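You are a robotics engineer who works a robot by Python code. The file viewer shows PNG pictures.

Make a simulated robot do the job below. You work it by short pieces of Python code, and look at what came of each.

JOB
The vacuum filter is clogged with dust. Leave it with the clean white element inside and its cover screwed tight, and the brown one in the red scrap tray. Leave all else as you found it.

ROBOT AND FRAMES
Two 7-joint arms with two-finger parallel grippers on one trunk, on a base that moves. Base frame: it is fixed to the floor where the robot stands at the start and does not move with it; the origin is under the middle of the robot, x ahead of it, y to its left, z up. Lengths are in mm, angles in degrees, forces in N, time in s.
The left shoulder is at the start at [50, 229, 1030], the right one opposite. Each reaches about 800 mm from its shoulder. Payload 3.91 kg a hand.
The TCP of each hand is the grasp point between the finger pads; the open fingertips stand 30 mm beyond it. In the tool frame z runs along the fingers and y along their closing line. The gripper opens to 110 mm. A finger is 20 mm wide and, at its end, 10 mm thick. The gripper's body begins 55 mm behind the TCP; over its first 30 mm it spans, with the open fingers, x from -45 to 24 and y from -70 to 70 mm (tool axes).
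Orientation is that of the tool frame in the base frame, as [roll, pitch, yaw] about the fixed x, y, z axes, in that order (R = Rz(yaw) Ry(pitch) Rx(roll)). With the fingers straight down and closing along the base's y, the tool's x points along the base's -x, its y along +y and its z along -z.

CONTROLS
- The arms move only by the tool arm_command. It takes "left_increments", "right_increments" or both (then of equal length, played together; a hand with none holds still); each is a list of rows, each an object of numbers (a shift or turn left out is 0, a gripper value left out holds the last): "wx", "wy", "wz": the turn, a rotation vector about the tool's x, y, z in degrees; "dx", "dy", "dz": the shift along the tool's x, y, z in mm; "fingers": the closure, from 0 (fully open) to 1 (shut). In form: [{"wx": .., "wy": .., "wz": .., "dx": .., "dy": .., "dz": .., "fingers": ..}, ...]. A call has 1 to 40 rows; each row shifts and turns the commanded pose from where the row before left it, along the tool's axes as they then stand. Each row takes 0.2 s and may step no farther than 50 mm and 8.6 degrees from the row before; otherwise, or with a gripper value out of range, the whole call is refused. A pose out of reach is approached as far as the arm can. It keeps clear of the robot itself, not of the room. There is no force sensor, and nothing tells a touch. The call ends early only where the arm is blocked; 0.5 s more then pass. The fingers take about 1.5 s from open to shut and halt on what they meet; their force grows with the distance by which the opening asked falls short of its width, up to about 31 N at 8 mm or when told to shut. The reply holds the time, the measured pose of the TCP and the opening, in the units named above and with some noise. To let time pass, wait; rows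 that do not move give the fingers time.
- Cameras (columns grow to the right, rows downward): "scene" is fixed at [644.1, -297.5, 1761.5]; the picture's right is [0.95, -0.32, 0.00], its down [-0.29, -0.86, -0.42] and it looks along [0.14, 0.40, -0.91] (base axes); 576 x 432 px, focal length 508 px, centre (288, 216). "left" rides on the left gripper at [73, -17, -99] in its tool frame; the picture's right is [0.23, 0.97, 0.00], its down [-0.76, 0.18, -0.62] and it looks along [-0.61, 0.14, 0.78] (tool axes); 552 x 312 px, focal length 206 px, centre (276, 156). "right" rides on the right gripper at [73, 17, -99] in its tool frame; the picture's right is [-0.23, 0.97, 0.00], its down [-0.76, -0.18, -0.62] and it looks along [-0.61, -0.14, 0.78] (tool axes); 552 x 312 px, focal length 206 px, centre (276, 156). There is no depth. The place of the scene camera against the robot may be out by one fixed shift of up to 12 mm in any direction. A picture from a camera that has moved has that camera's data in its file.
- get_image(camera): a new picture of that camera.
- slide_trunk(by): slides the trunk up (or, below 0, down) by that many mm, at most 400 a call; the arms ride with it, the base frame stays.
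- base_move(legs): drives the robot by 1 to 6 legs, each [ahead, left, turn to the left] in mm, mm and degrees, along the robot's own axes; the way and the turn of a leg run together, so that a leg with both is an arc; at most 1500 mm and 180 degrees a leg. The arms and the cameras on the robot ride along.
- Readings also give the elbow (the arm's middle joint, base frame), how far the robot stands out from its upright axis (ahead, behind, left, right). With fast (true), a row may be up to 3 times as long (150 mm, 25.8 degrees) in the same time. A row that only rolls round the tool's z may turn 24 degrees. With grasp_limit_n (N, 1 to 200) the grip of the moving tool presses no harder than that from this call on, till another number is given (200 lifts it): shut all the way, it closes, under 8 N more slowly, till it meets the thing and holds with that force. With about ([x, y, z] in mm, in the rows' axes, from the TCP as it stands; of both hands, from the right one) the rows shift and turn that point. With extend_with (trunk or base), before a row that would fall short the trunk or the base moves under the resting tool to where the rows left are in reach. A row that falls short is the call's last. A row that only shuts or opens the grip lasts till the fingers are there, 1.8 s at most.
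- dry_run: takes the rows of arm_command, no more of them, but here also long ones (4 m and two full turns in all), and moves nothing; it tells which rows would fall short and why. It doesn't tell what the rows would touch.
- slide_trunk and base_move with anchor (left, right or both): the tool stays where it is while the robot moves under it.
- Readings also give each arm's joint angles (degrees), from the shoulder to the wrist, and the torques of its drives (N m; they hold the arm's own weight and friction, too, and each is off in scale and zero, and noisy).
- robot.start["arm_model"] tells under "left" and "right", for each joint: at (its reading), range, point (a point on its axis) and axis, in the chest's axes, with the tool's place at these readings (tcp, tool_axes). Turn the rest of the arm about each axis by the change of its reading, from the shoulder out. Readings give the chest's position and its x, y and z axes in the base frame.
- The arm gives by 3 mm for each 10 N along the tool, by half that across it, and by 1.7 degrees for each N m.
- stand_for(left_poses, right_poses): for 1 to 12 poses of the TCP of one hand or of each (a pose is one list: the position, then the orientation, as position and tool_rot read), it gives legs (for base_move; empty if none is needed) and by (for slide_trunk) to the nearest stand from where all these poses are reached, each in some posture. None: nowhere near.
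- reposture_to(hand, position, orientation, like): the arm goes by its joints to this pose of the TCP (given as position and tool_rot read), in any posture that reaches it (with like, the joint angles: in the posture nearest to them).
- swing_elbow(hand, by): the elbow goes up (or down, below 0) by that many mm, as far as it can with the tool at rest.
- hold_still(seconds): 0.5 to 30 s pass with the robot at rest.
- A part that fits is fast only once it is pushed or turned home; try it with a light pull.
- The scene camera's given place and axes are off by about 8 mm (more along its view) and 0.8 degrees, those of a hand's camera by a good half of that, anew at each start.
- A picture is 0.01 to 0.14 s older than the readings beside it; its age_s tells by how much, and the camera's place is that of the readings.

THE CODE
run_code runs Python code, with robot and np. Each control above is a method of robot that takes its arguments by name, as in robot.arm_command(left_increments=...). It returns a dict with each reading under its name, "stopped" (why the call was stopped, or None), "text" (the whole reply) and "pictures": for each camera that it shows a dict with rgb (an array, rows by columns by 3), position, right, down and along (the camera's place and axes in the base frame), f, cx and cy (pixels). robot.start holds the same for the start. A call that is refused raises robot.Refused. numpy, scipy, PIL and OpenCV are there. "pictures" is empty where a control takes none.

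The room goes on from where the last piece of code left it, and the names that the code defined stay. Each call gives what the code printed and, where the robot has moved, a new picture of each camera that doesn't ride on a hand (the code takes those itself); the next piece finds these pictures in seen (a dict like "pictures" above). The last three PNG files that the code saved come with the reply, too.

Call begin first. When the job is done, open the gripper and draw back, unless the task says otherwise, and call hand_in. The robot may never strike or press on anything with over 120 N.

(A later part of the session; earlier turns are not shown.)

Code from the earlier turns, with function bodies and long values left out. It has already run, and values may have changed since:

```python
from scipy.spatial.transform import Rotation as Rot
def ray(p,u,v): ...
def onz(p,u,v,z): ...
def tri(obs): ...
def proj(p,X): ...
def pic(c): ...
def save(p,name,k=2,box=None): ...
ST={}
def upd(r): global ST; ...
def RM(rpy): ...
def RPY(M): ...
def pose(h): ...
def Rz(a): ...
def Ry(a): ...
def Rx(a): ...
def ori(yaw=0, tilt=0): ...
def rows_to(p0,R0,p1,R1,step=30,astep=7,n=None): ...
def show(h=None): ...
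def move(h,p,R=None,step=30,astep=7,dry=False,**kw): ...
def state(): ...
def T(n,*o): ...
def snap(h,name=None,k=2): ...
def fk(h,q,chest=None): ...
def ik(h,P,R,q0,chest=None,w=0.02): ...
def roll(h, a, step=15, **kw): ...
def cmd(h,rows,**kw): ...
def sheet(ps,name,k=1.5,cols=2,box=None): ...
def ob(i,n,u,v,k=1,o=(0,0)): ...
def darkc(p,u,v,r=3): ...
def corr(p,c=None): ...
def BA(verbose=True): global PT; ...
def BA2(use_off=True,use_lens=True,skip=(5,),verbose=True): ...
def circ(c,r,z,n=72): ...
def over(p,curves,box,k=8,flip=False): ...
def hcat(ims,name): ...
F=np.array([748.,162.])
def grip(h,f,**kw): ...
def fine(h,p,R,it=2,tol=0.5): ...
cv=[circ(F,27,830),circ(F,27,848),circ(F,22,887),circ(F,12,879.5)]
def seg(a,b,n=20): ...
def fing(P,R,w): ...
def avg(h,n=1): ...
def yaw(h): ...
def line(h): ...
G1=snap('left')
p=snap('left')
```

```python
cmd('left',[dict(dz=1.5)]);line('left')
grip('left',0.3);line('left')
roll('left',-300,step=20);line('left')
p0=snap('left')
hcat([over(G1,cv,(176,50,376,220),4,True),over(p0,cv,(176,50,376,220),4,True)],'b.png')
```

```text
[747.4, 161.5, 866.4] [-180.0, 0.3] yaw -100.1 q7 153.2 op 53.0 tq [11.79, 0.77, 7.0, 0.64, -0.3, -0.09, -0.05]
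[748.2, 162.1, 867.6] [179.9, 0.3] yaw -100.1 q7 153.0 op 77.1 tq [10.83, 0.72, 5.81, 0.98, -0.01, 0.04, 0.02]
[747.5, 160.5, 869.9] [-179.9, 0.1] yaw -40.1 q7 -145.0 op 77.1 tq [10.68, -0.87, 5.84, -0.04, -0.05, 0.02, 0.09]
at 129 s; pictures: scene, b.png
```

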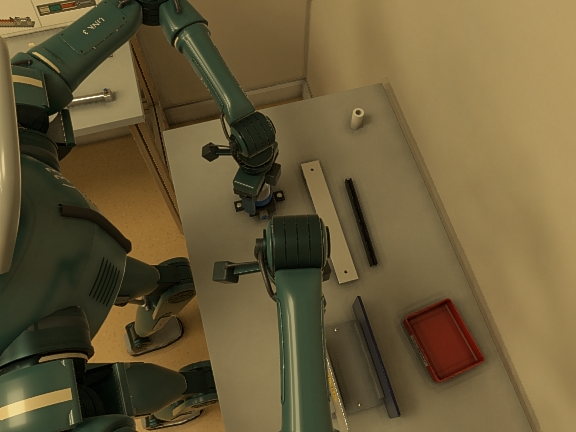

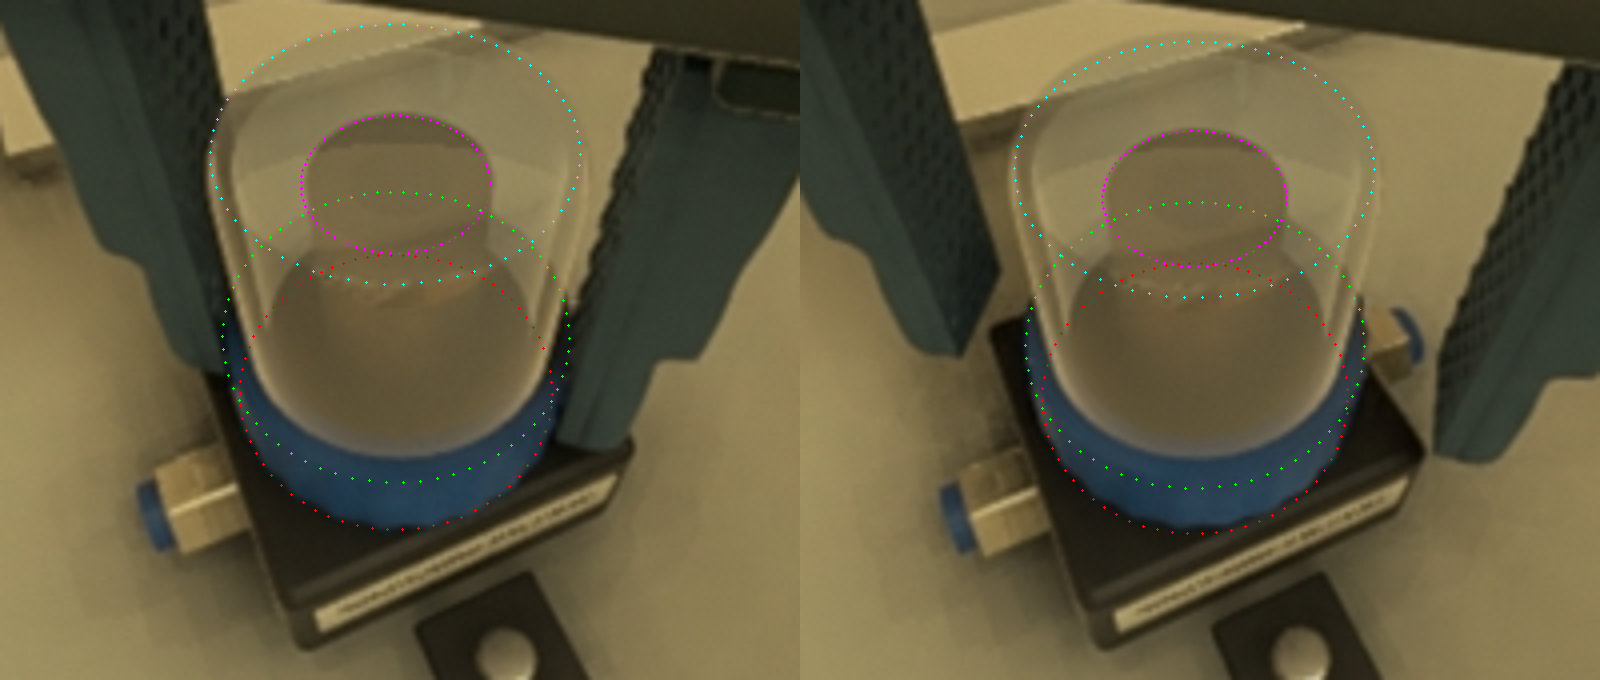

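```python
cmd('left',[dict(dz=1.5)]);line('left')
grip('left',1.0);line('left')
G2=snap('left');P2=pose('left')
cmd('left',[dict(dz=-2)]);line('left')
turned=0
for i in range(15):
    cmd('left',[dict(wz=-10,dz=-0.05)]*2);line('left');turned+=20
    if ST['left_joint torques'][0]+ST['left_joint torques'][2]<17.6: break
print(turned)
p=snap('left');hcat([over(G2,cv,(176,50,376,220),4,True),over(p,cv,(176,50,376,220),4,True)],'b.png')
```

```text
[747.5, 159.7, 866.7] [-179.8, 0.1] yaw -39.9 q7 -144.7 op 77.1 tq [11.09, -0.69, 5.63, 0.12, -0.06, -0.03, 0.12]
[747.8, 161.1, 865.9] [-180.0, 0.1] yaw -40.3 q7 -145.1 op 53.0 tq [10.72, 0.06, 5.76, 0.2, 0.12, -0.04, 0.03]
[747.8, 161.1, 865.9] [-180.0, 0.1] yaw -40.3 q7 -145.1 op 53.0 tq [12.65, 0.77, 6.59, 0.82, 0.17, 0.25, 0.09]
[747.9, 161.1, 866.0] [-180.0, 0.1] yaw -19.9 q7 -124.9 op 53.0 tq [12.75, 0.98, 7.58, 0.13, -0.08, 0.09, 0.07]
[747.9, 161.2, 866.1] [-180.0, 0.1] yaw 0.2 q7 -104.9 op 53.0 tq [12.14, 0.46, 6.8, 1.27, 0.23, 0.42, 0.08]
[747.8, 161.3, 866.3] [-180.0, 0.1] yaw 19.7 q7 -85.1 op 53.0 tq [12.52, 0.18, 7.06, 1.51, 0.3, 0.51, 0.11]
[747.8, 161.3, 866.4] [180.0, 0.1] yaw 39.8 q7 -65.3 op 53.0 tq [11.71, 0.22, 6.78, 1.31, 0.38, 0.56, 0.11]
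[747.9, 161.5, 867.3] [180.0, 0.1] yaw 59.9 q7 -45.4 op 53.0 tq [12.53, 0.75, 7.83, 0.53, 0.0, -0.16, 0.08]
[747.8, 161.5, 867.4] [-180.0, 0.0] yaw 79.8 q7 -25.5 op 53.0 tq [12.8, 1.02, 7.77, 0.56, -0.16, 0.09, 0.15]
[747.8, 161.5, 867.5] [180.0, 0.0] yaw 99.9 q7 -5.4 op 53.0 tq [12.58, -0.24, 8.35, 1.0, 0.05, -0.56, 0.07]
[747.7, 161.5, 867.6] [180.0, 0.1] yaw 120.0 q7 14.4 op 53.0 tq [12.61, -1.57, 7.97, 1.41, 0.37, -0.33, 0.03]
[747.7, 161.5, 867.7] [180.0, 0.1] yaw 139.8 q7 34.0 op 53.0 tq [12.98, 0.2, 8.35, 0.11, -0.4, -0.31, 0.1]
[747.7, 161.4, 867.8] [179.9, 0.2] yaw 159.9 q7 53.8 op 53.0 tq [14.05, 0.44, 8.67, 0.45, -0.43, -0.26, 0.09]
[747.7, 161.5, 868.6] [-180.0, 0.2] yaw -179.8 q7 73.8 op 53.0 tq [12.88, 0.49, 8.34, 0.44, -0.42, -0.26, 0.07]
[747.7, 161.4, 868.8] [-180.0, 0.2] yaw -160.2 q7 93.3 op 53.0 tq [13.58, 1.11, 9.0, 0.74, -0.5, -0.14, 0.08]
[747.7, 161.4, 868.9] [180.0, 0.2] yaw -140.0 q7 113.5 op 53.0 tq [13.61, 0.02, 9.18, 1.24, -0.44, -0.65, 0.12]
[747.7, 161.4, 869.0] [-180.0, 0.3] yaw -120.2 q7 133.0 op 53.0 tq [13.44, 1.27, 8.52, 1.14, -0.17, 0.22, 0.07]
[747.8, 161.4, 869.1] [180.0, 0.2] yaw -100.2 q7 152.8 op 53.0 tq [13.56, 1.01, 8.56, 1.28, -0.35, 0.16, 0.08]
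300
at 142 s; pictures: scene, b.png
```

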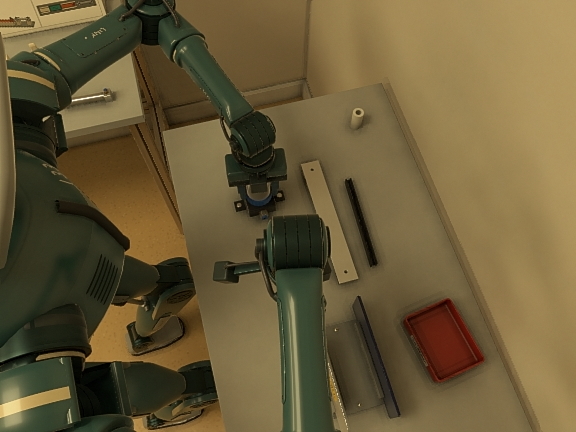

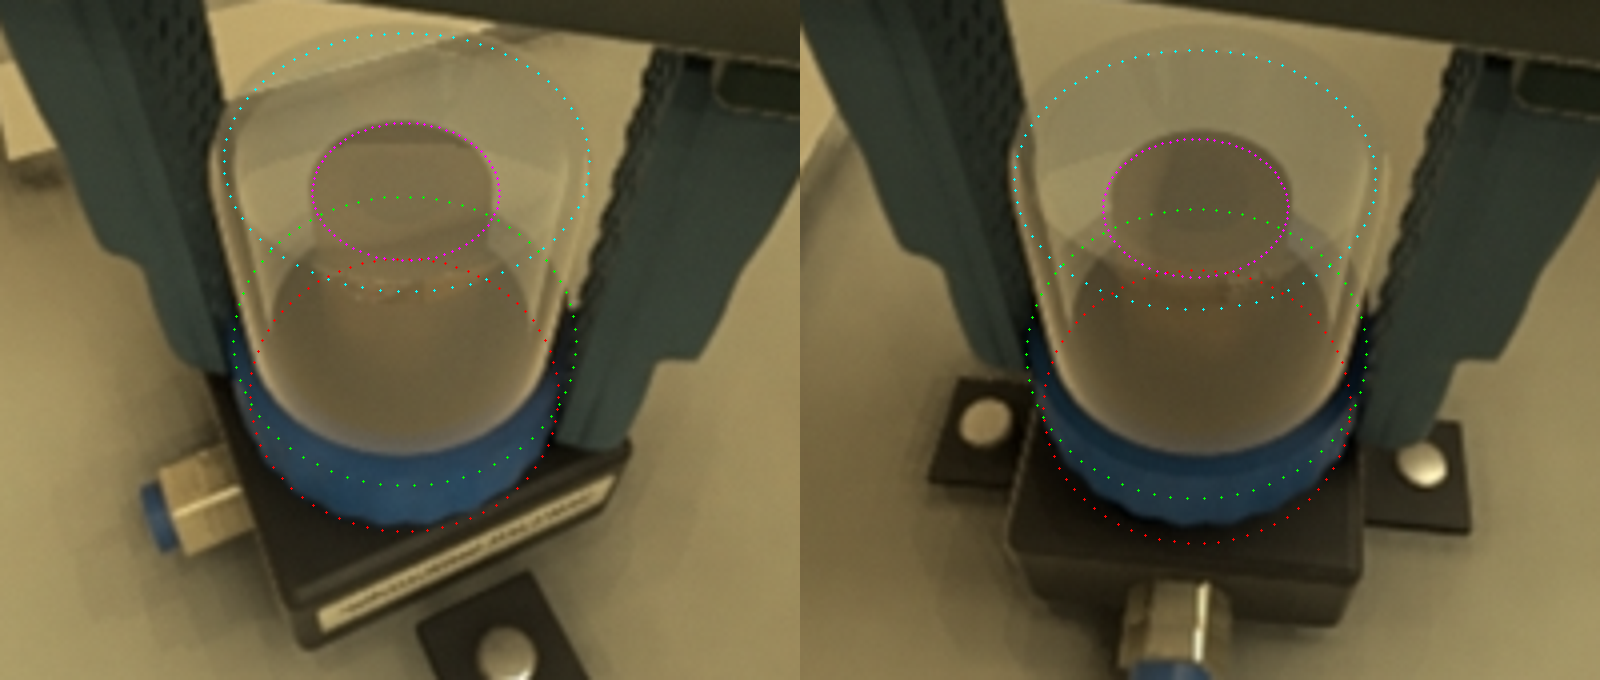

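```python
cmd('left',[dict(dz=2.0)]);line('left')
grip('left',0.3);line('left')
roll('left',-300,step=20);line('left')
cmd('left',[dict(dz=1.0)]);line('left')
grip('left',1.0);line('left')
G3=snap('left');P3=pose('left')
cmd('left',[dict(dz=-2)]);line('left')
turned=0
for i in range(15):
    cmd('left',[dict(wz=-10,dz=-0.05)]*2);line('left');turned+=20
    if ST['left_joint torques'][0]+ST['left_joint torques'][2]<17.6: break
print(turned)
p=snap('left');hcat([over(G3,cv,(176,50,376,220),4,True),over(p,cv,(176,50,376,220),4,True)],'b.png')
```

```text
[747.8, 161.4, 869.1] [180.0, 0.2] yaw -100.2 q7 152.8 op 53.0 tq [12.42, 0.49, 7.2, 0.59, -0.41, -0.1, -0.03]
[748.2, 160.6, 870.6] [180.0, 0.2] yaw -100.2 q7 152.8 op 77.5 tq [10.6, 1.07, 5.76, 1.38, 0.0, -0.03, 0.04]
[747.8, 160.4, 869.4] [179.9, 0.0] yaw -40.3 q7 -144.9 op 77.5 tq [10.71, -0.48, 5.91, 0.21, -0.08, 0.01, 0.05]
[747.7, 160.4, 869.3] [179.9, 0.1] yaw -39.9 q7 -144.7 op 77.5 tq [10.35, -0.33, 5.63, 0.62, -0.01, 0.08, 0.05]
[747.1, 160.7, 868.6] [179.9, 0.0] yaw -40.0 q7 -144.6 op 53.4 tq [10.66, -1.28, 6.29, 1.32, 0.29, -0.42, 0.06]
[747.1, 160.7, 868.6] [179.9, 0.0] yaw -40.0 q7 -144.6 op 53.4 tq [11.79, -0.53, 6.45, 1.83, 0.29, -0.28, 0.05]
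[747.2, 160.7, 868.7] [179.7, 0.0] yaw -19.9 q7 -124.9 op 53.4 tq [12.03, 0.42, 6.27, 1.17, 0.01, 0.07, 0.08]
[747.2, 160.8, 868.8] [179.7, 0.0] yaw -0.2 q7 -105.2 op 53.4 tq [12.64, 0.44, 7.95, 0.88, -0.08, 0.05, 0.11]
[747.2, 160.8, 869.0] [179.7, 0.1] yaw 19.9 q7 -85.4 op 53.4 tq [12.63, 0.88, 7.83, 0.63, -0.14, 0.15, 0.09]
[747.3, 160.9, 869.1] [179.7, 0.0] yaw 39.8 q7 -65.7 op 53.4 tq [12.3, -0.02, 6.75, 0.58, -0.05, 0.04, 0.06]
[747.4, 161.0, 869.2] [179.8, 0.0] yaw 59.8 q7 -45.8 op 53.4 tq [12.42, 0.94, 7.84, 0.9, -0.14, 0.08, 0.07]
[747.4, 161.1, 869.3] [179.9, 0.1] yaw 80.1 q7 -25.9 op 53.4 tq [13.21, -0.33, 7.93, 0.96, -0.35, -0.65, 0.09]
[747.4, 161.1, 869.4] [179.8, 0.0] yaw 99.9 q7 -6.0 op 53.4 tq [13.08, 0.07, 8.17, 0.06, -0.55, -0.21, 0.04]
[747.3, 161.1, 869.5] [179.8, 0.2] yaw 120.0 q7 13.9 op 53.4 tq [13.1, 0.51, 8.44, 0.4, -0.56, -0.28, 0.12]
[747.3, 161.1, 869.7] [179.8, 0.0] yaw 140.1 q7 33.8 op 53.4 tq [12.95, 0.76, 7.58, 0.64, -0.12, 0.01, 0.09]
[748.9, 161.9, 872.4] [-179.7, 0.2] yaw 160.0 q7 53.6 op 53.4 tq [10.94, 1.0, 6.54, 0.64, -0.12, -0.1, 0.08]
200
at 155 s; pictures: scene, b.png
```

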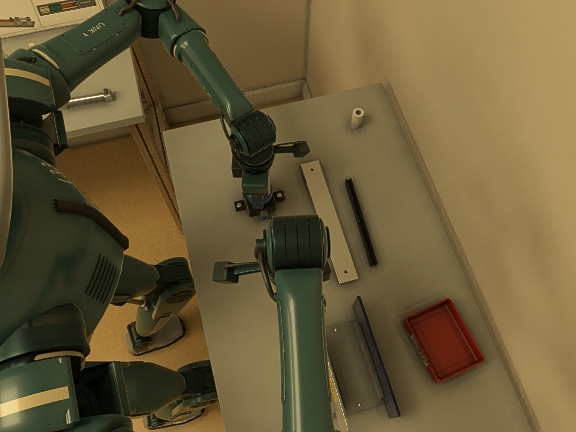

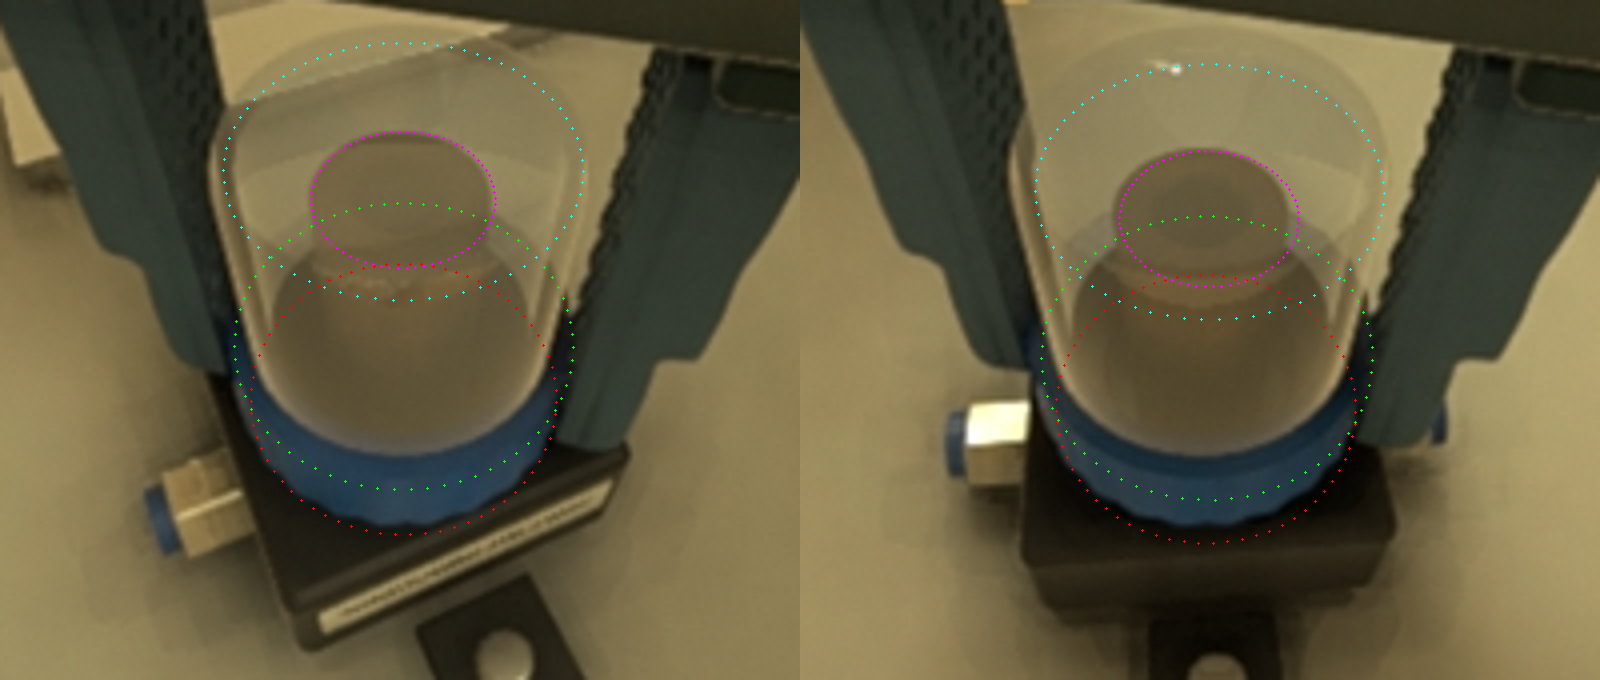

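```python
REL=p
cmd('left',[dict(dz=-2)]*3);line('left');a=snap('left')
cmd('left',[dict(dz=-4)]*5);line('left');b=snap('left')
cmd('left',[dict(dz=-8)]*7);line('left');c=snap('left')
sheet([a,b,c],'a.png',3,3,(176,20,376,220))
```

```text
[747.0, 160.8, 878.3] [-180.0, -0.1] yaw 159.9 q7 53.7 op 53.4 tq [11.46, 0.74, 6.26, 1.03, -0.04, 0.05, 0.03]
[747.5, 160.1, 898.2] [-180.0, -0.1] yaw 159.9 q7 54.0 op 53.4 tq [11.54, -0.32, 6.12, 0.68, 0.02, 0.03, 0.01]
[748.1, 160.1, 954.5] [-180.0, 0.0] yaw 160.0 q7 54.2 op 53.4 tq [10.91, -0.76, 5.77, 0.0, -0.06, 0.04, 0.05]
at 159 s; pictures: scene, a.png
```

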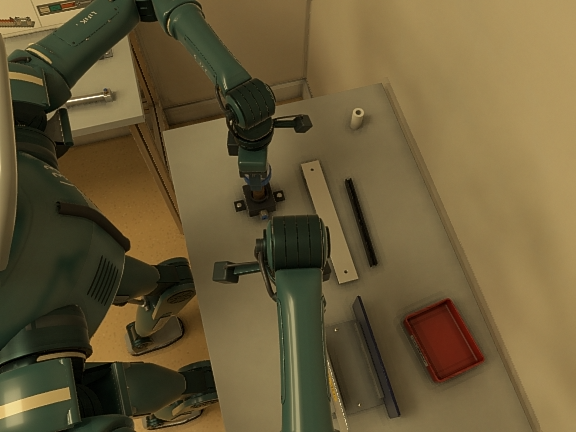

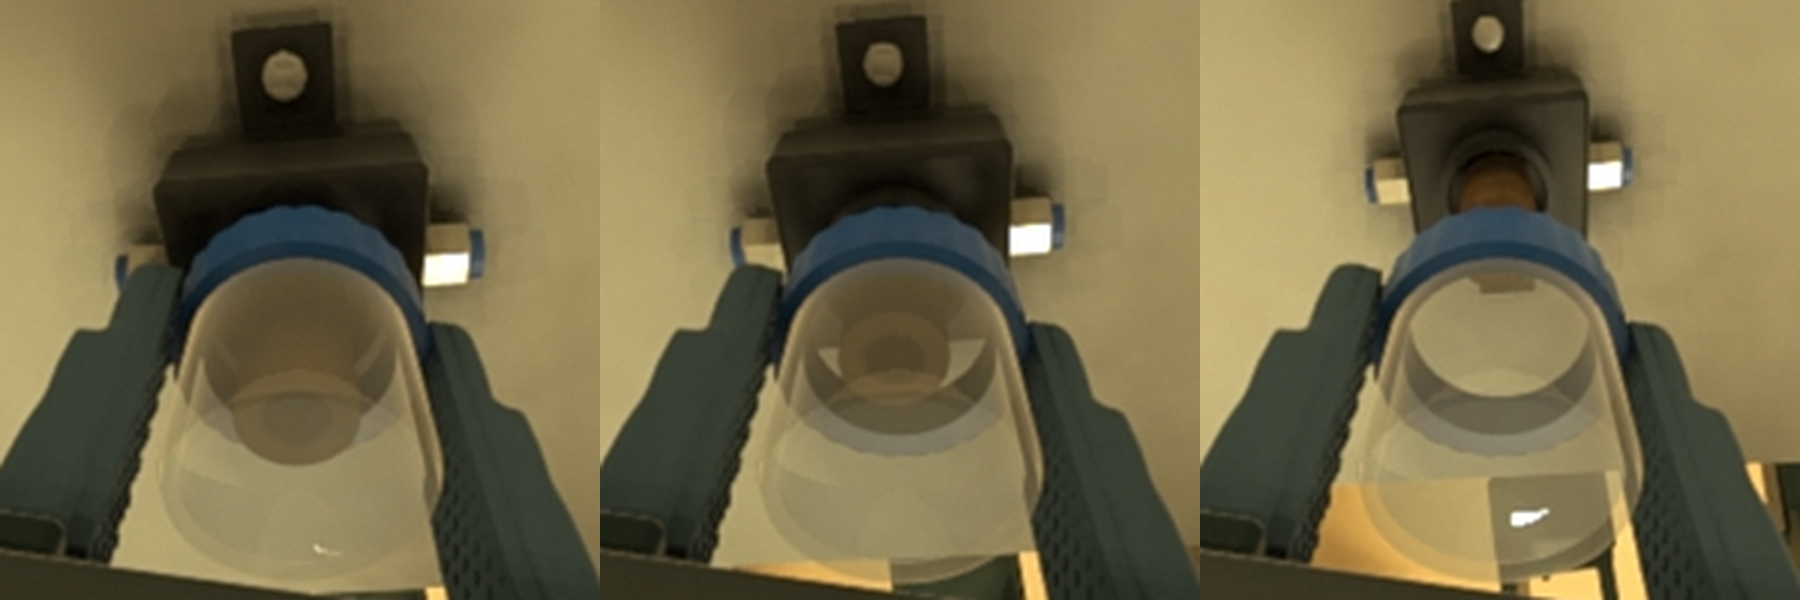

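```python
CP=np.array([730,315.])
move('left',[CP[0],CP[1],950],ori(160),step=20);line('left')
move('left',[CP[0],CP[1],845],ori(160),step=15);line('left')
for i in range(10):
    cmd('left',[dict(dz=1.5)]);line('left')
    if ST['left_joint torques'][0]+ST['left_joint torques'][2]<13.8: break
p=snap('left','a.png')
```

```text
[730.3, 314.4, 949.0] [179.9, -0.1] yaw 159.9 q7 32.1 op 53.4 tq [8.74, 0.01, 5.56, -0.12, -0.03, 0.14, 0.08]
[729.1, 316.5, 844.9] [-180.0, -0.1] yaw 159.9 q7 32.0 op 53.4 tq [8.58, 2.11, 5.69, 1.29, 0.02, 0.09, 0.05]
[729.2, 318.0, 844.0] [-180.0, -0.1] yaw 159.9 q7 32.0 op 53.4 tq [8.02, 1.33, 5.62, 0.81, -0.06, -0.11, 0.03]
at 164 s; pictures: scene, a.png
```

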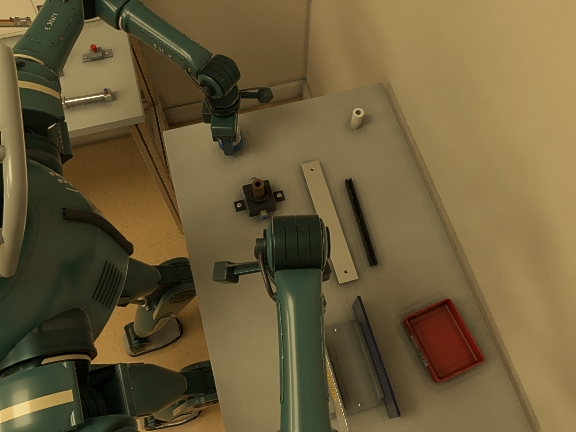

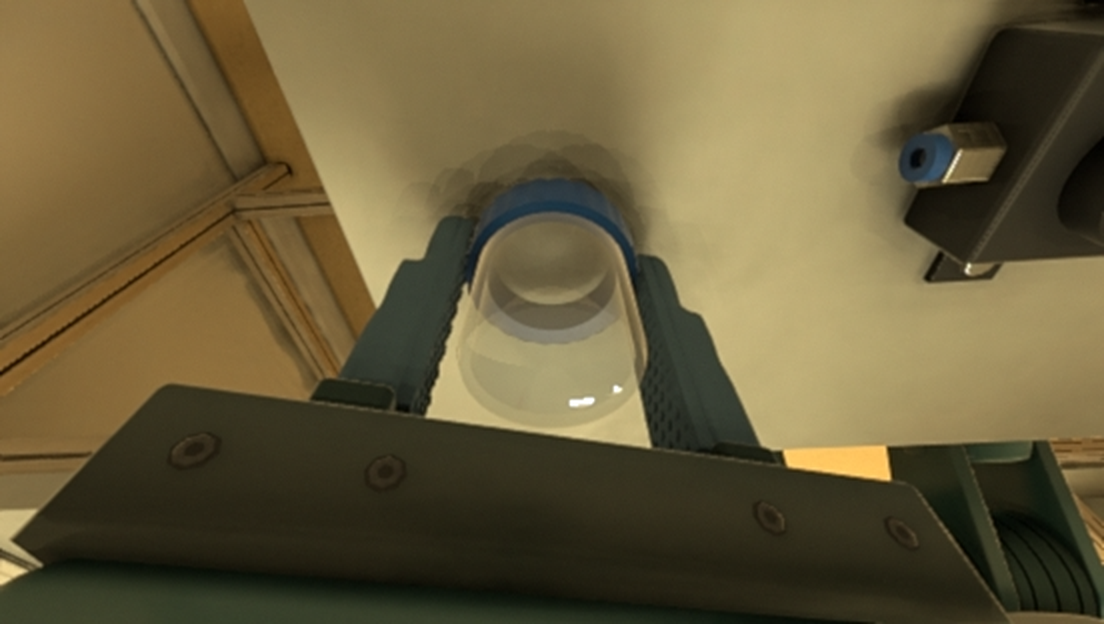

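```python
def jac(h):
    q=np.array(ST[h+'_joint angles'],float);p0,R0,_=fk(h,q);J=np.zeros((6,7))
    for i in range(7):
        d=q.copy();d[i]+=0.01;p,R,_=fk(h,d)
        J[:3,i]=(p-p0)/1000/np.radians(.01);J[3:,i]=Rot.from_matrix(R@R0.T).as_rotvec()/np.radians(.01)
    return J
def tq(h,n=1):
    L=[ST[h+'_joint torques']]
    for i in range(n-1): state();L.append(ST[h+'_joint torques'])
    return np.mean(L,0)
def force(h,t0):
    # force that the surroundings put on the tool
    J=jac(h)[:3];W=1/np.array([.5,.6,.4,.4,.12,.12,.05])
    return -np.linalg.lstsq((J.T*W[:,None]),(np.array(ST[h+'_joint torques'])-t0)*W,rcond=None)[0]
def ln(h,t0): print(ST[h+'_position'],ST[h+'_tool_rot'],'op',ST[h+'_opening'],'F',force(h,t0).round(1),'t7',ST[h+'_joint torques'][6])
t0=tq('left',3)
for i in range(10):
    cmd('left',[dict(dz=1.5)]);ln('left',t0)
    if force('left',t0)[2]>4: break
p=snap('left','a.png')
```

```text
[728.9, 316.9, 843.2] [-180.0, 0.0, -20.1] op 53.4 F [-0.3  0.2  1.2] t7 0.08
[728.6, 316.3, 840.8] [-180.0, 0.0, -20.1] op 53.4 F [-0.2  0.   0.7] t7 0.01
[729.7, 316.3, 839.8] [-180.0, 0.0, -20.1] op 53.4 F [-0.  -0.   0.4] t7 0.03
[729.4, 317.2, 838.4] [-180.0, 0.0, -20.1] op 53.4 F [-0.5 -0.1  0.4] t7 -0.01
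[730.0, 317.2, 836.0] [-180.0, -0.1, -20.1] op 53.4 F [ 0.3 -0.1 -0.3] t7 0.09
[729.6, 317.3, 835.8] [-180.0, -0.1, -20.1] op 53.4 F [ 0.  -0.1  0.8] t7 0.13
[730.3, 317.8, 834.6] [-180.0, -0.1, -20.1] op 53.4 F [-0.3 -0.   0.8] t7 0.01
[730.4, 317.9, 834.4] [179.9, -0.1, -20.1] op 53.4 F [-1.1  1.4  5.6] t7 0.02
at 169 s; pictures: scene, a.png
```

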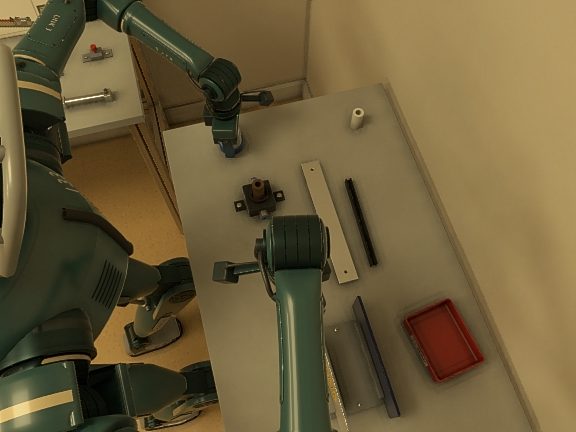

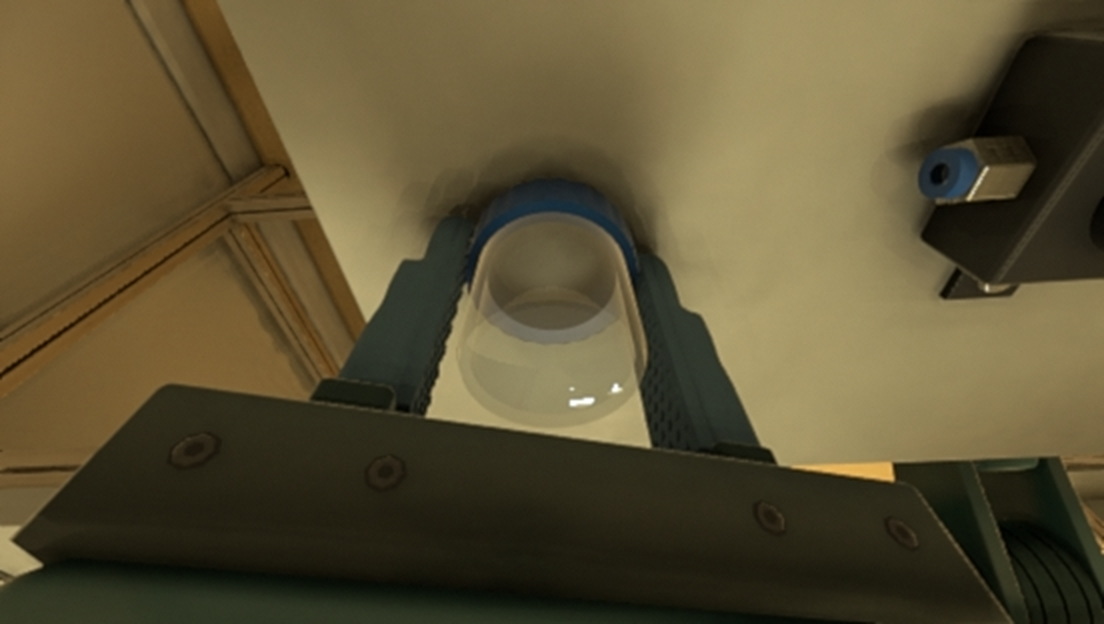

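```python
COVHELD=p;COVPOSE=pose('left')
cmd('left',[dict(dz=-1.0)]);grip('left',0.25);line('left')
COVOPEN=snap('left')
cmd('left',[dict(dz=-15)]*8);line('left')
roll('left',-160);move('left',[720,175,970],ori(0));line('left');state();a=snap('left')
move('left',[700,165,915],ori(0,25));line('left');state();b=snap('left')
cv=[circ(F,12,879.5),circ(F,12,830),circ(F,20,842),circ(F,20,829)]
hcat([over(a,cv,(216,20,336,170),6,True),over(b,cv,(216,20,336,170),6,True)],'b.png')
```

```text
[730.4, 317.8, 834.3] [-180.0, 0.1] yaw 159.8 q7 31.8 op 82.5 tq [8.3, 2.06, 5.5, 1.1, -0.07, 0.02, 0.03]
[727.8, 317.1, 952.8] [-180.0, 0.0] yaw 159.8 q7 31.9 op 82.5 tq [8.24, 0.07, 5.71, -0.35, -0.06, 0.04, 0.11]
[719.8, 174.3, 970.2] [179.5, -0.2] yaw 0.2 q7 -102.2 op 82.5 tq [10.09, 0.36, 5.85, -0.35, -0.04, -0.11, -0.01]
[697.7, 165.1, 915.1] [-179.8, 25.2] yaw -0.2 q7 -85.0 op 82.5 tq [9.16, 0.45, 4.99, 1.03, -0.33, 0.07, -0.03]
at 178 s; pictures: scene, b.png
```

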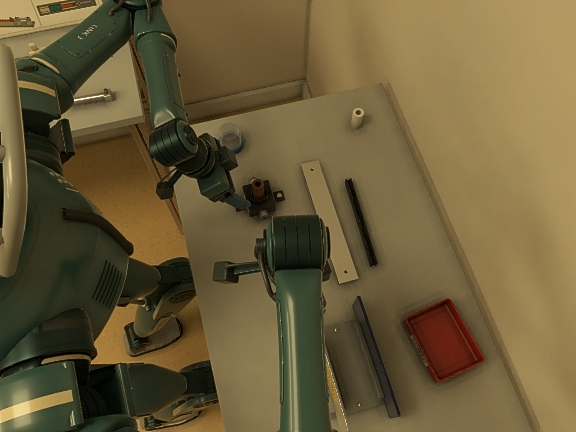

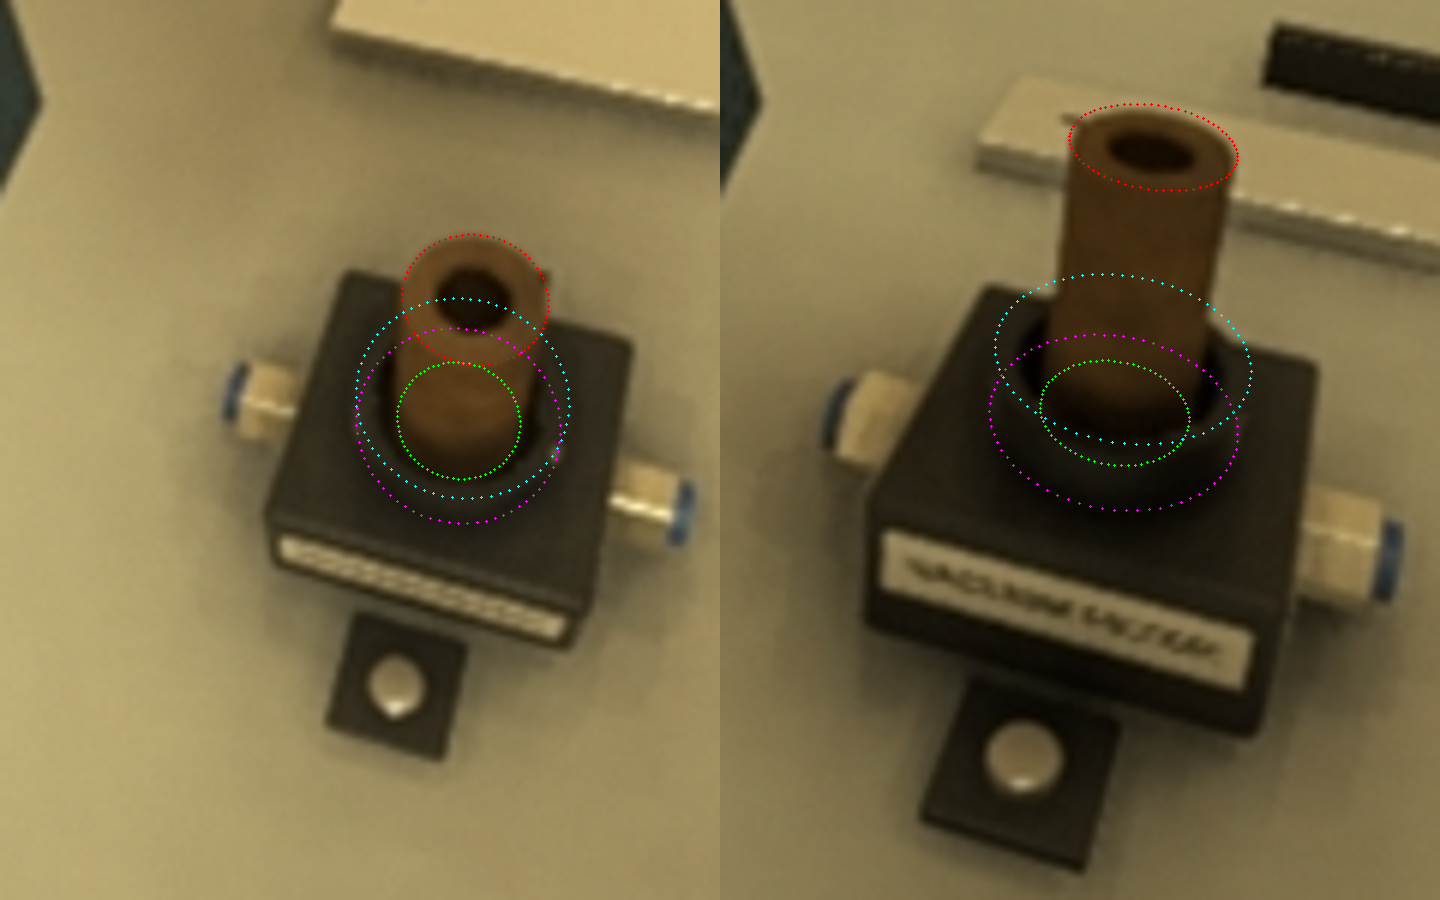

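```python
F=np.array([747.8,161.5])
def elpose(xy,top,tilt=15,yaw=0):
    R=ori(yaw,tilt);return np.array([xy[0],xy[1],top-14])-16*R[:,2],R
P,R=elpose(F,879.5)
move('left',P+[-10,0,40],R,step=15);grip('left',0.55);move('left',P,R,step=10);line('left');state()
REFB=snap('left')
cv=[circ(F,12,879.5),circ(F,6.5,879.5),circ(F,20,841),circ(F,20,829)]
hcat([over(REFB,cv,(186,40,366,220),6,True)],'b.png')
move('left',P+[0,0,100],R,step=20);move('left',[780,370,1000],ori(0,10));line('left')
```

```text
[744.0, 159.6, 881.6] [-179.9, 14.9] yaw 0.1 q7 -96.9 op 49.2 tq [9.75, 1.07, 5.85, 1.17, -0.23, -0.09, 0.03]
[781.6, 367.6, 996.3] [-179.7, 10.1] yaw -0.3 q7 -139.9 op 49.2 tq [8.05, 0.12, 5.81, -0.5, -0.17, -0.06, 0.04]
at 186 s; pictures: scene, b.png
```

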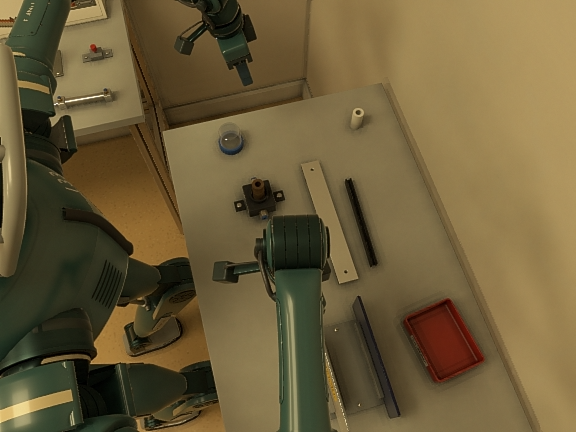

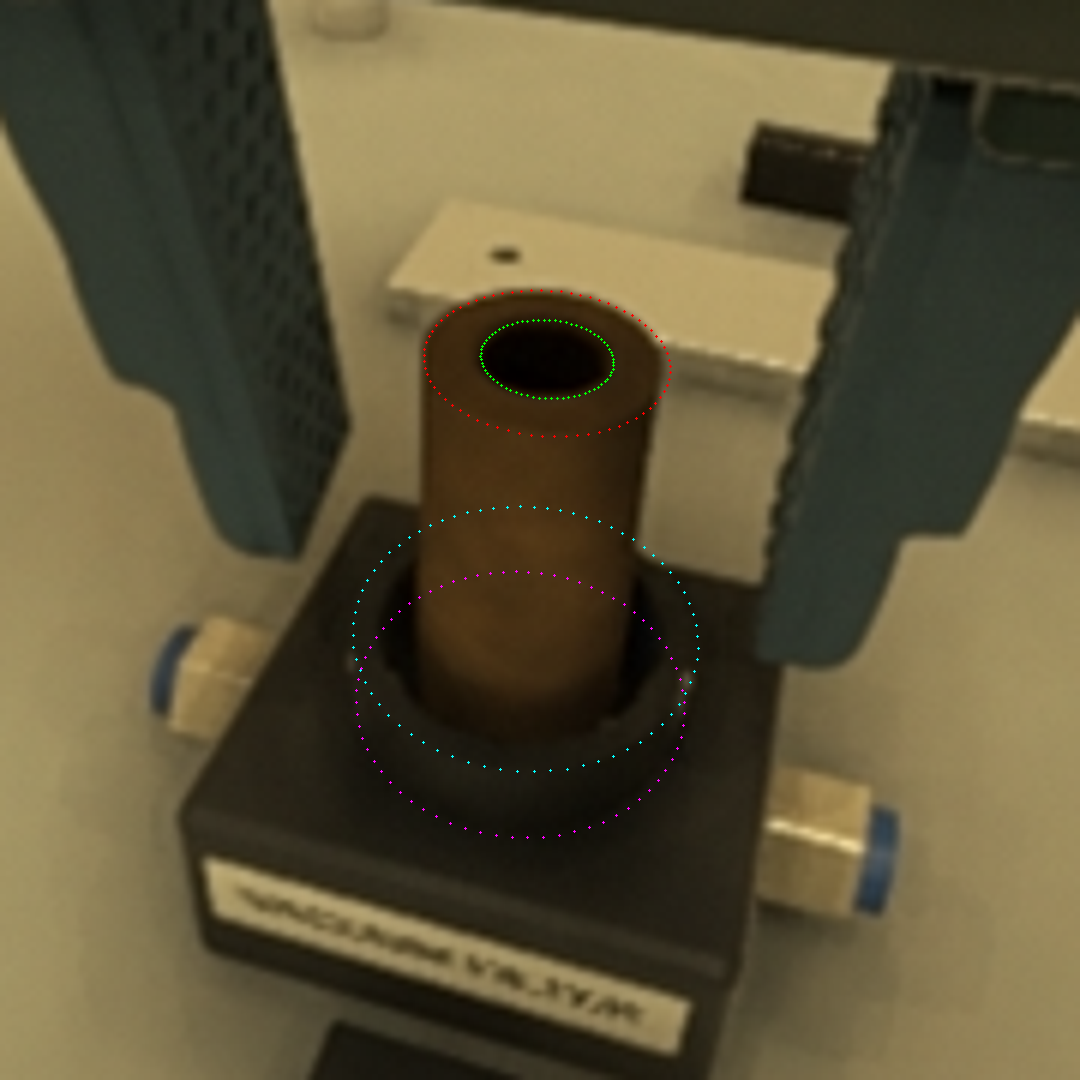

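```python
move('right',[747.5,161,1000],ori(0),step=25);grip('right',0.5)
move('right',[747.5,161,915],ori(0),step=15);line('right');state();a=snap('right')
move('right',[747.5,161,881],ori(0),step=10);line('right');state();b=snap('right')
hcat([over(a,cv,(196,40,356,220),5,True),over(b,cv+fing(*b['tool'],ST['right_opening']/2),(196,40,356,220),5,True)],'b.png')
```

```text
[747.9, 160.3, 916.0] [179.6, 0.1] yaw 0.1 q7 -95.0 op 55.4 tq [13.3, 0.27, 6.81, -0.3, 0.11, -0.08, -0.16]
[747.6, 160.9, 881.8] [-179.8, 0.0] yaw 0.1 q7 -95.4 op 55.4 tq [12.97, -0.33, 6.77, -0.29, 0.07, -0.09, -0.15]
at 193 s; pictures: scene, b.png
```

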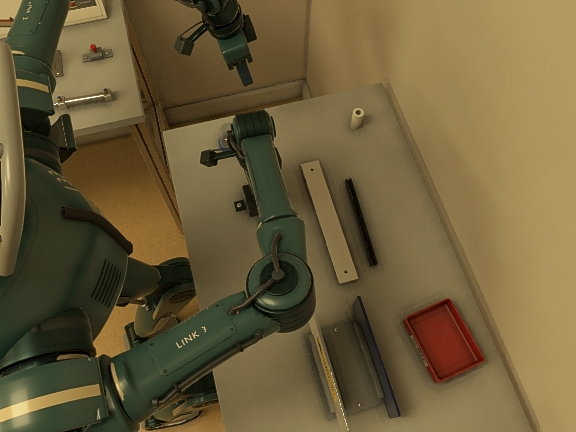

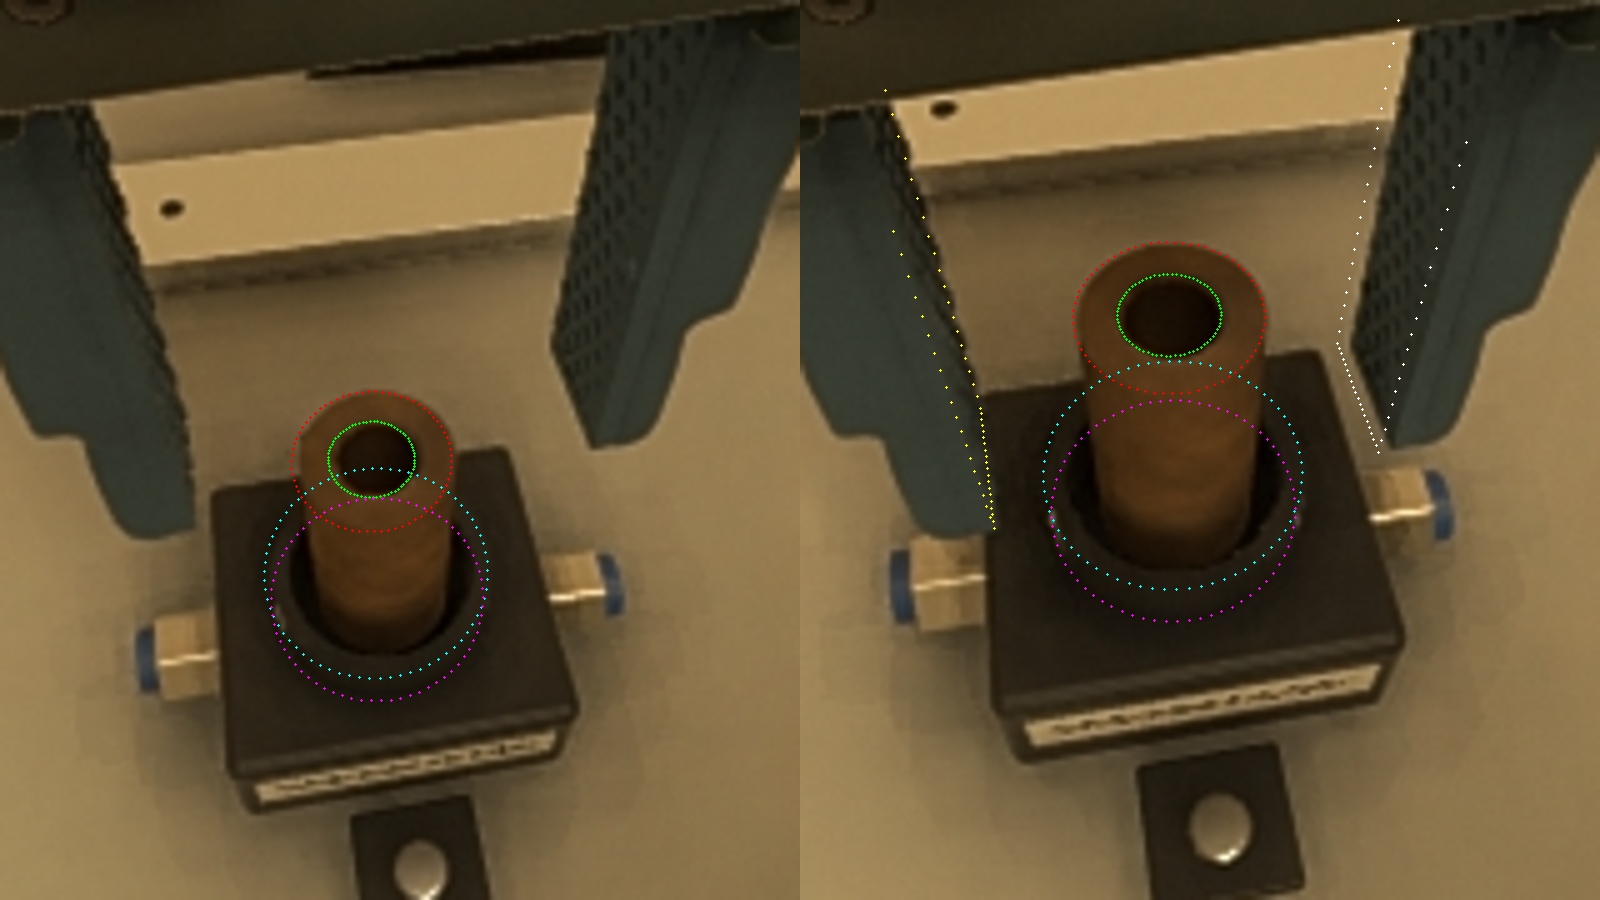

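```python
cmd('right',[dict(dz=-0.5)]);t0=tq('right',3)
grip('right',1.0,grasp_limit_n=15);ln('right',t0)
for i in range(8):
    cmd('right',[dict(dz=-1.5)]);ln('right',t0)
a=snap('right')
hcat([over(a,cv,(196,40,356,220),5,True)],'b.png')
```

```text
[748.8, 161.4, 881.2] [180.0, -0.1, -179.9] op 23.5 F [ 0.9  3.4 -0.3] t7 -0.13
[748.6, 161.1, 883.1] [179.9, -0.1, -179.9] op 23.5 F [ 1.   3.5 -1.5] t7 -0.15
[749.0, 160.0, 882.5] [179.9, -0.1, -179.9] op 23.5 F [ 1.2  3.6 -2. ] t7 -0.16
[749.3, 160.2, 885.3] [179.9, -0.1, -179.8] op 23.5 F [-0.2  3.6 -1.7] t7 -0.17
[749.0, 160.5, 886.8] [179.9, -0.1, -179.9] op 23.5 F [ 0.6  3.2 -1.6] t7 -0.15
[748.7, 161.4, 888.5] [179.9, -0.1, -179.9] op 23.5 F [ 1.1  3.6 -2.5] t7 -0.15
[749.6, 161.5, 889.6] [179.9, -0.1, -179.9] op 23.5 F [ 1.3  3.7 -2.3] t7 -0.17
[748.2, 161.1, 890.8] [179.9, 0.0, -179.9] op 23.5 F [ 1.1  3.3 -1.5] t7 -0.14
[747.9, 160.5, 893.0] [179.9, 0.1, -179.9] op 23.5 F [ 2.4  3.3 -1.6] t7 -0.14
at 201 s; pictures: scene, b.png
```

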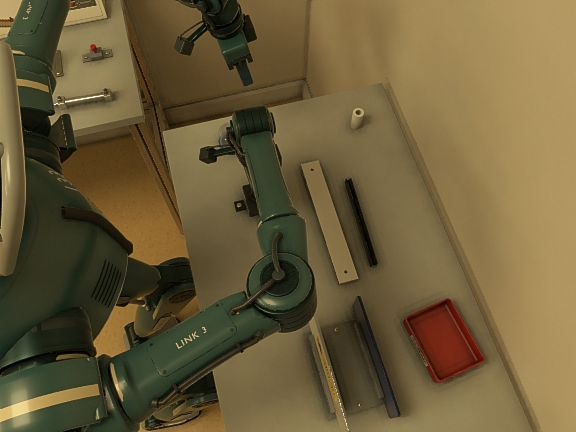

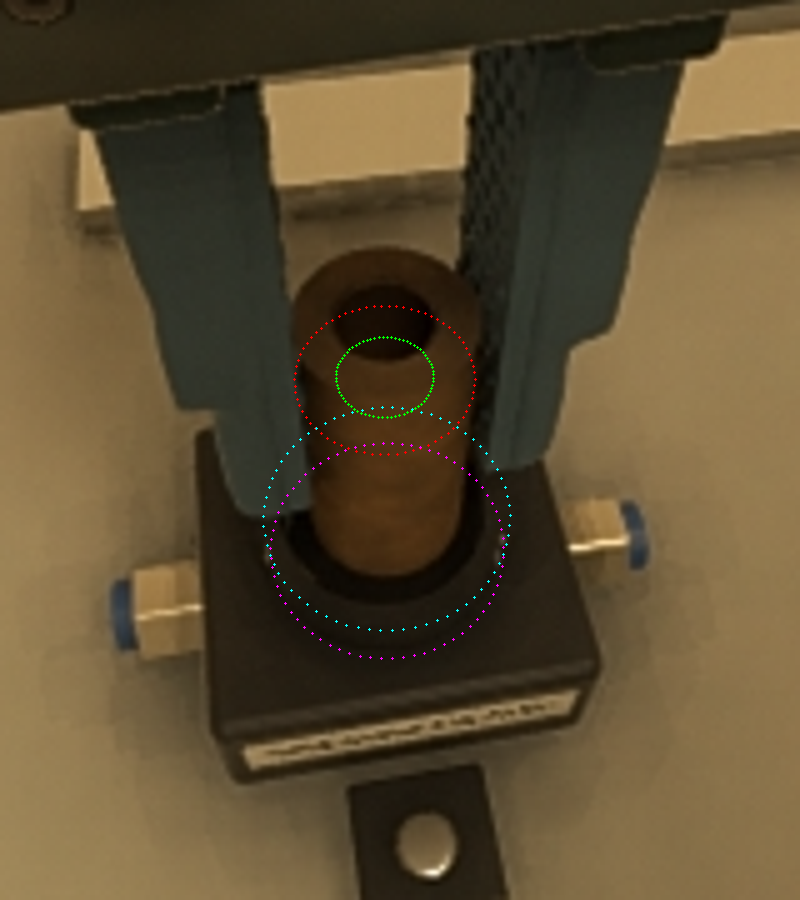

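```python
for i in range(9):
    cmd('right',[dict(dz=-3)]);ln('right',t0)
cmd('right',[dict(dz=-8)]*4);ln('right',t0)
a=snap('right')
hcat([over(a,cv[2:],(196,20,356,200),5,True)],'b.png')
```

```text
[748.7, 161.0, 896.0] [179.9, 0.0, -179.9] op 23.5 F [ 1.5  3.7 -1.7] t7 -0.17
[749.0, 161.5, 899.7] [179.9, 0.0, -179.9] op 23.5 F [ 1.4  3.7 -1.7] t7 -0.14
[748.6, 161.0, 902.0] [-180.0, -0.2, -179.9] op 23.5 F [ 0.5  1.5 -1.2] t7 -0.15
[747.6, 160.8, 906.2] [179.9, -0.1, -179.8] op 23.5 F [ 1.3  2.9 -1.4] t7 -0.11
[748.5, 160.9, 906.9] [179.9, -0.1, -179.9] op 23.5 F [ 1.7  3.4 -2. ] t7 -0.15
[747.4, 159.8, 911.8] [-179.9, -0.2, -179.9] op 23.5 F [ 0.2  0.5 -1.3] t7 -0.17
[747.6, 159.8, 914.3] [-179.9, -0.2, -179.8] op 23.5 F [ 0.   0.5 -0.8] t7 -0.17
[749.0, 160.7, 918.3] [-179.9, -0.2, -179.9] op 23.5 F [-0.   0.5 -0.7] t7 -0.17
[748.2, 158.6, 920.3] [-179.9, -0.2, -179.9] op 23.5 F [-0.   0.5 -0.9] t7 -0.17
[747.3, 160.7, 952.1] [-179.9, -0.3, -179.9] op 23.5 F [-0.1  0.3 -1.1] t7 -0.11
at 207 s; pictures: scene, b.png
```

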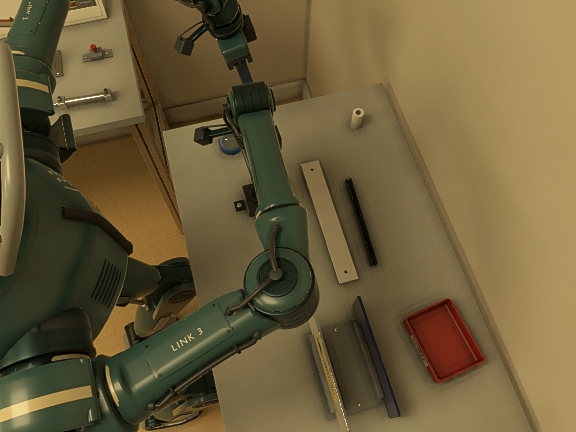

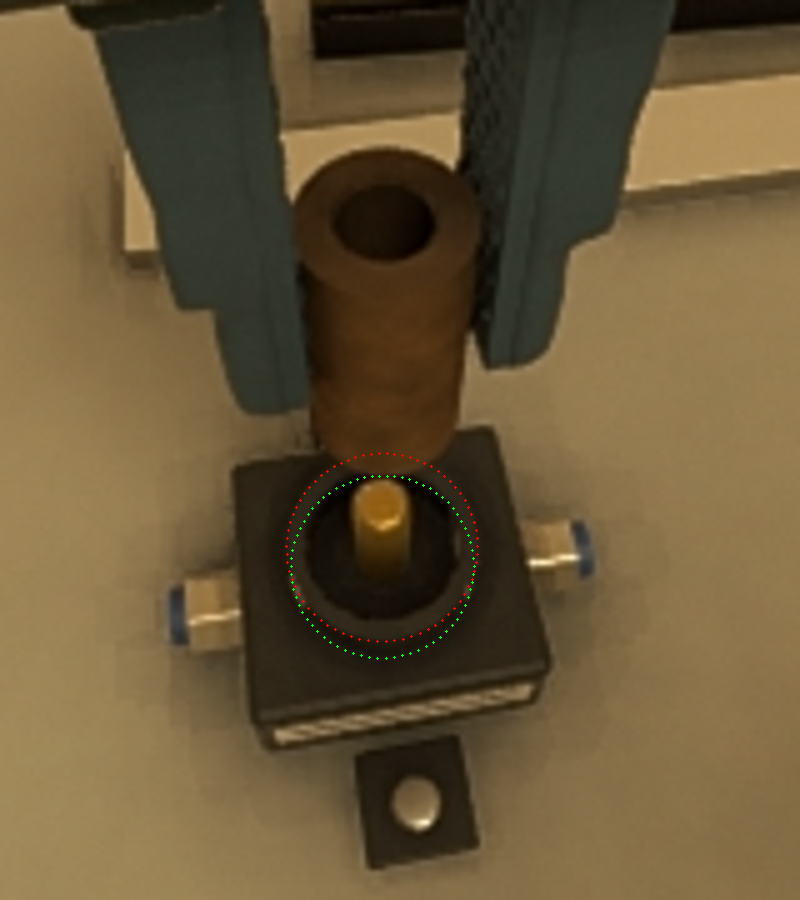

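```python
move('right',[760,140,1020],ori(0),step=20)
move('right',[900,0,1020],ori(0),step=25);show('right');print(ST['right_elbow'])
move('right',[965,-225,1000],ori(0),dry=True)
move('right',[965,-225,1000],ori(0),step=25);show('right');print(ST['right_elbow'])
state();a=snap('right','a.png');TR1=a
```

```text
right [899.0, 0.4, 1019.1] [-179.9, 0.1, -179.8] open 23.5 q [99.9, 9.0, -92.5, 62.0, -81.1, 93.6, -127.1] tq [16.6, 0.42, 5.91, -0.72, 0.03, -0.13, -0.12]
[702.6, -229.8, 1187.6]
every row is in reach
right [965.9, -225.4, 998.3] [179.9, -0.2, -179.7] open 23.5 q [97.5, 27.0, -95.3, 49.6, -83.5, 93.1, -157.6] tq [17.12, -0.76, 5.28, -0.4, 0.03, -0.1, -0.12]
[682.9, -321.4, 1171.2]
at 213 s; pictures: scene, a.png
```

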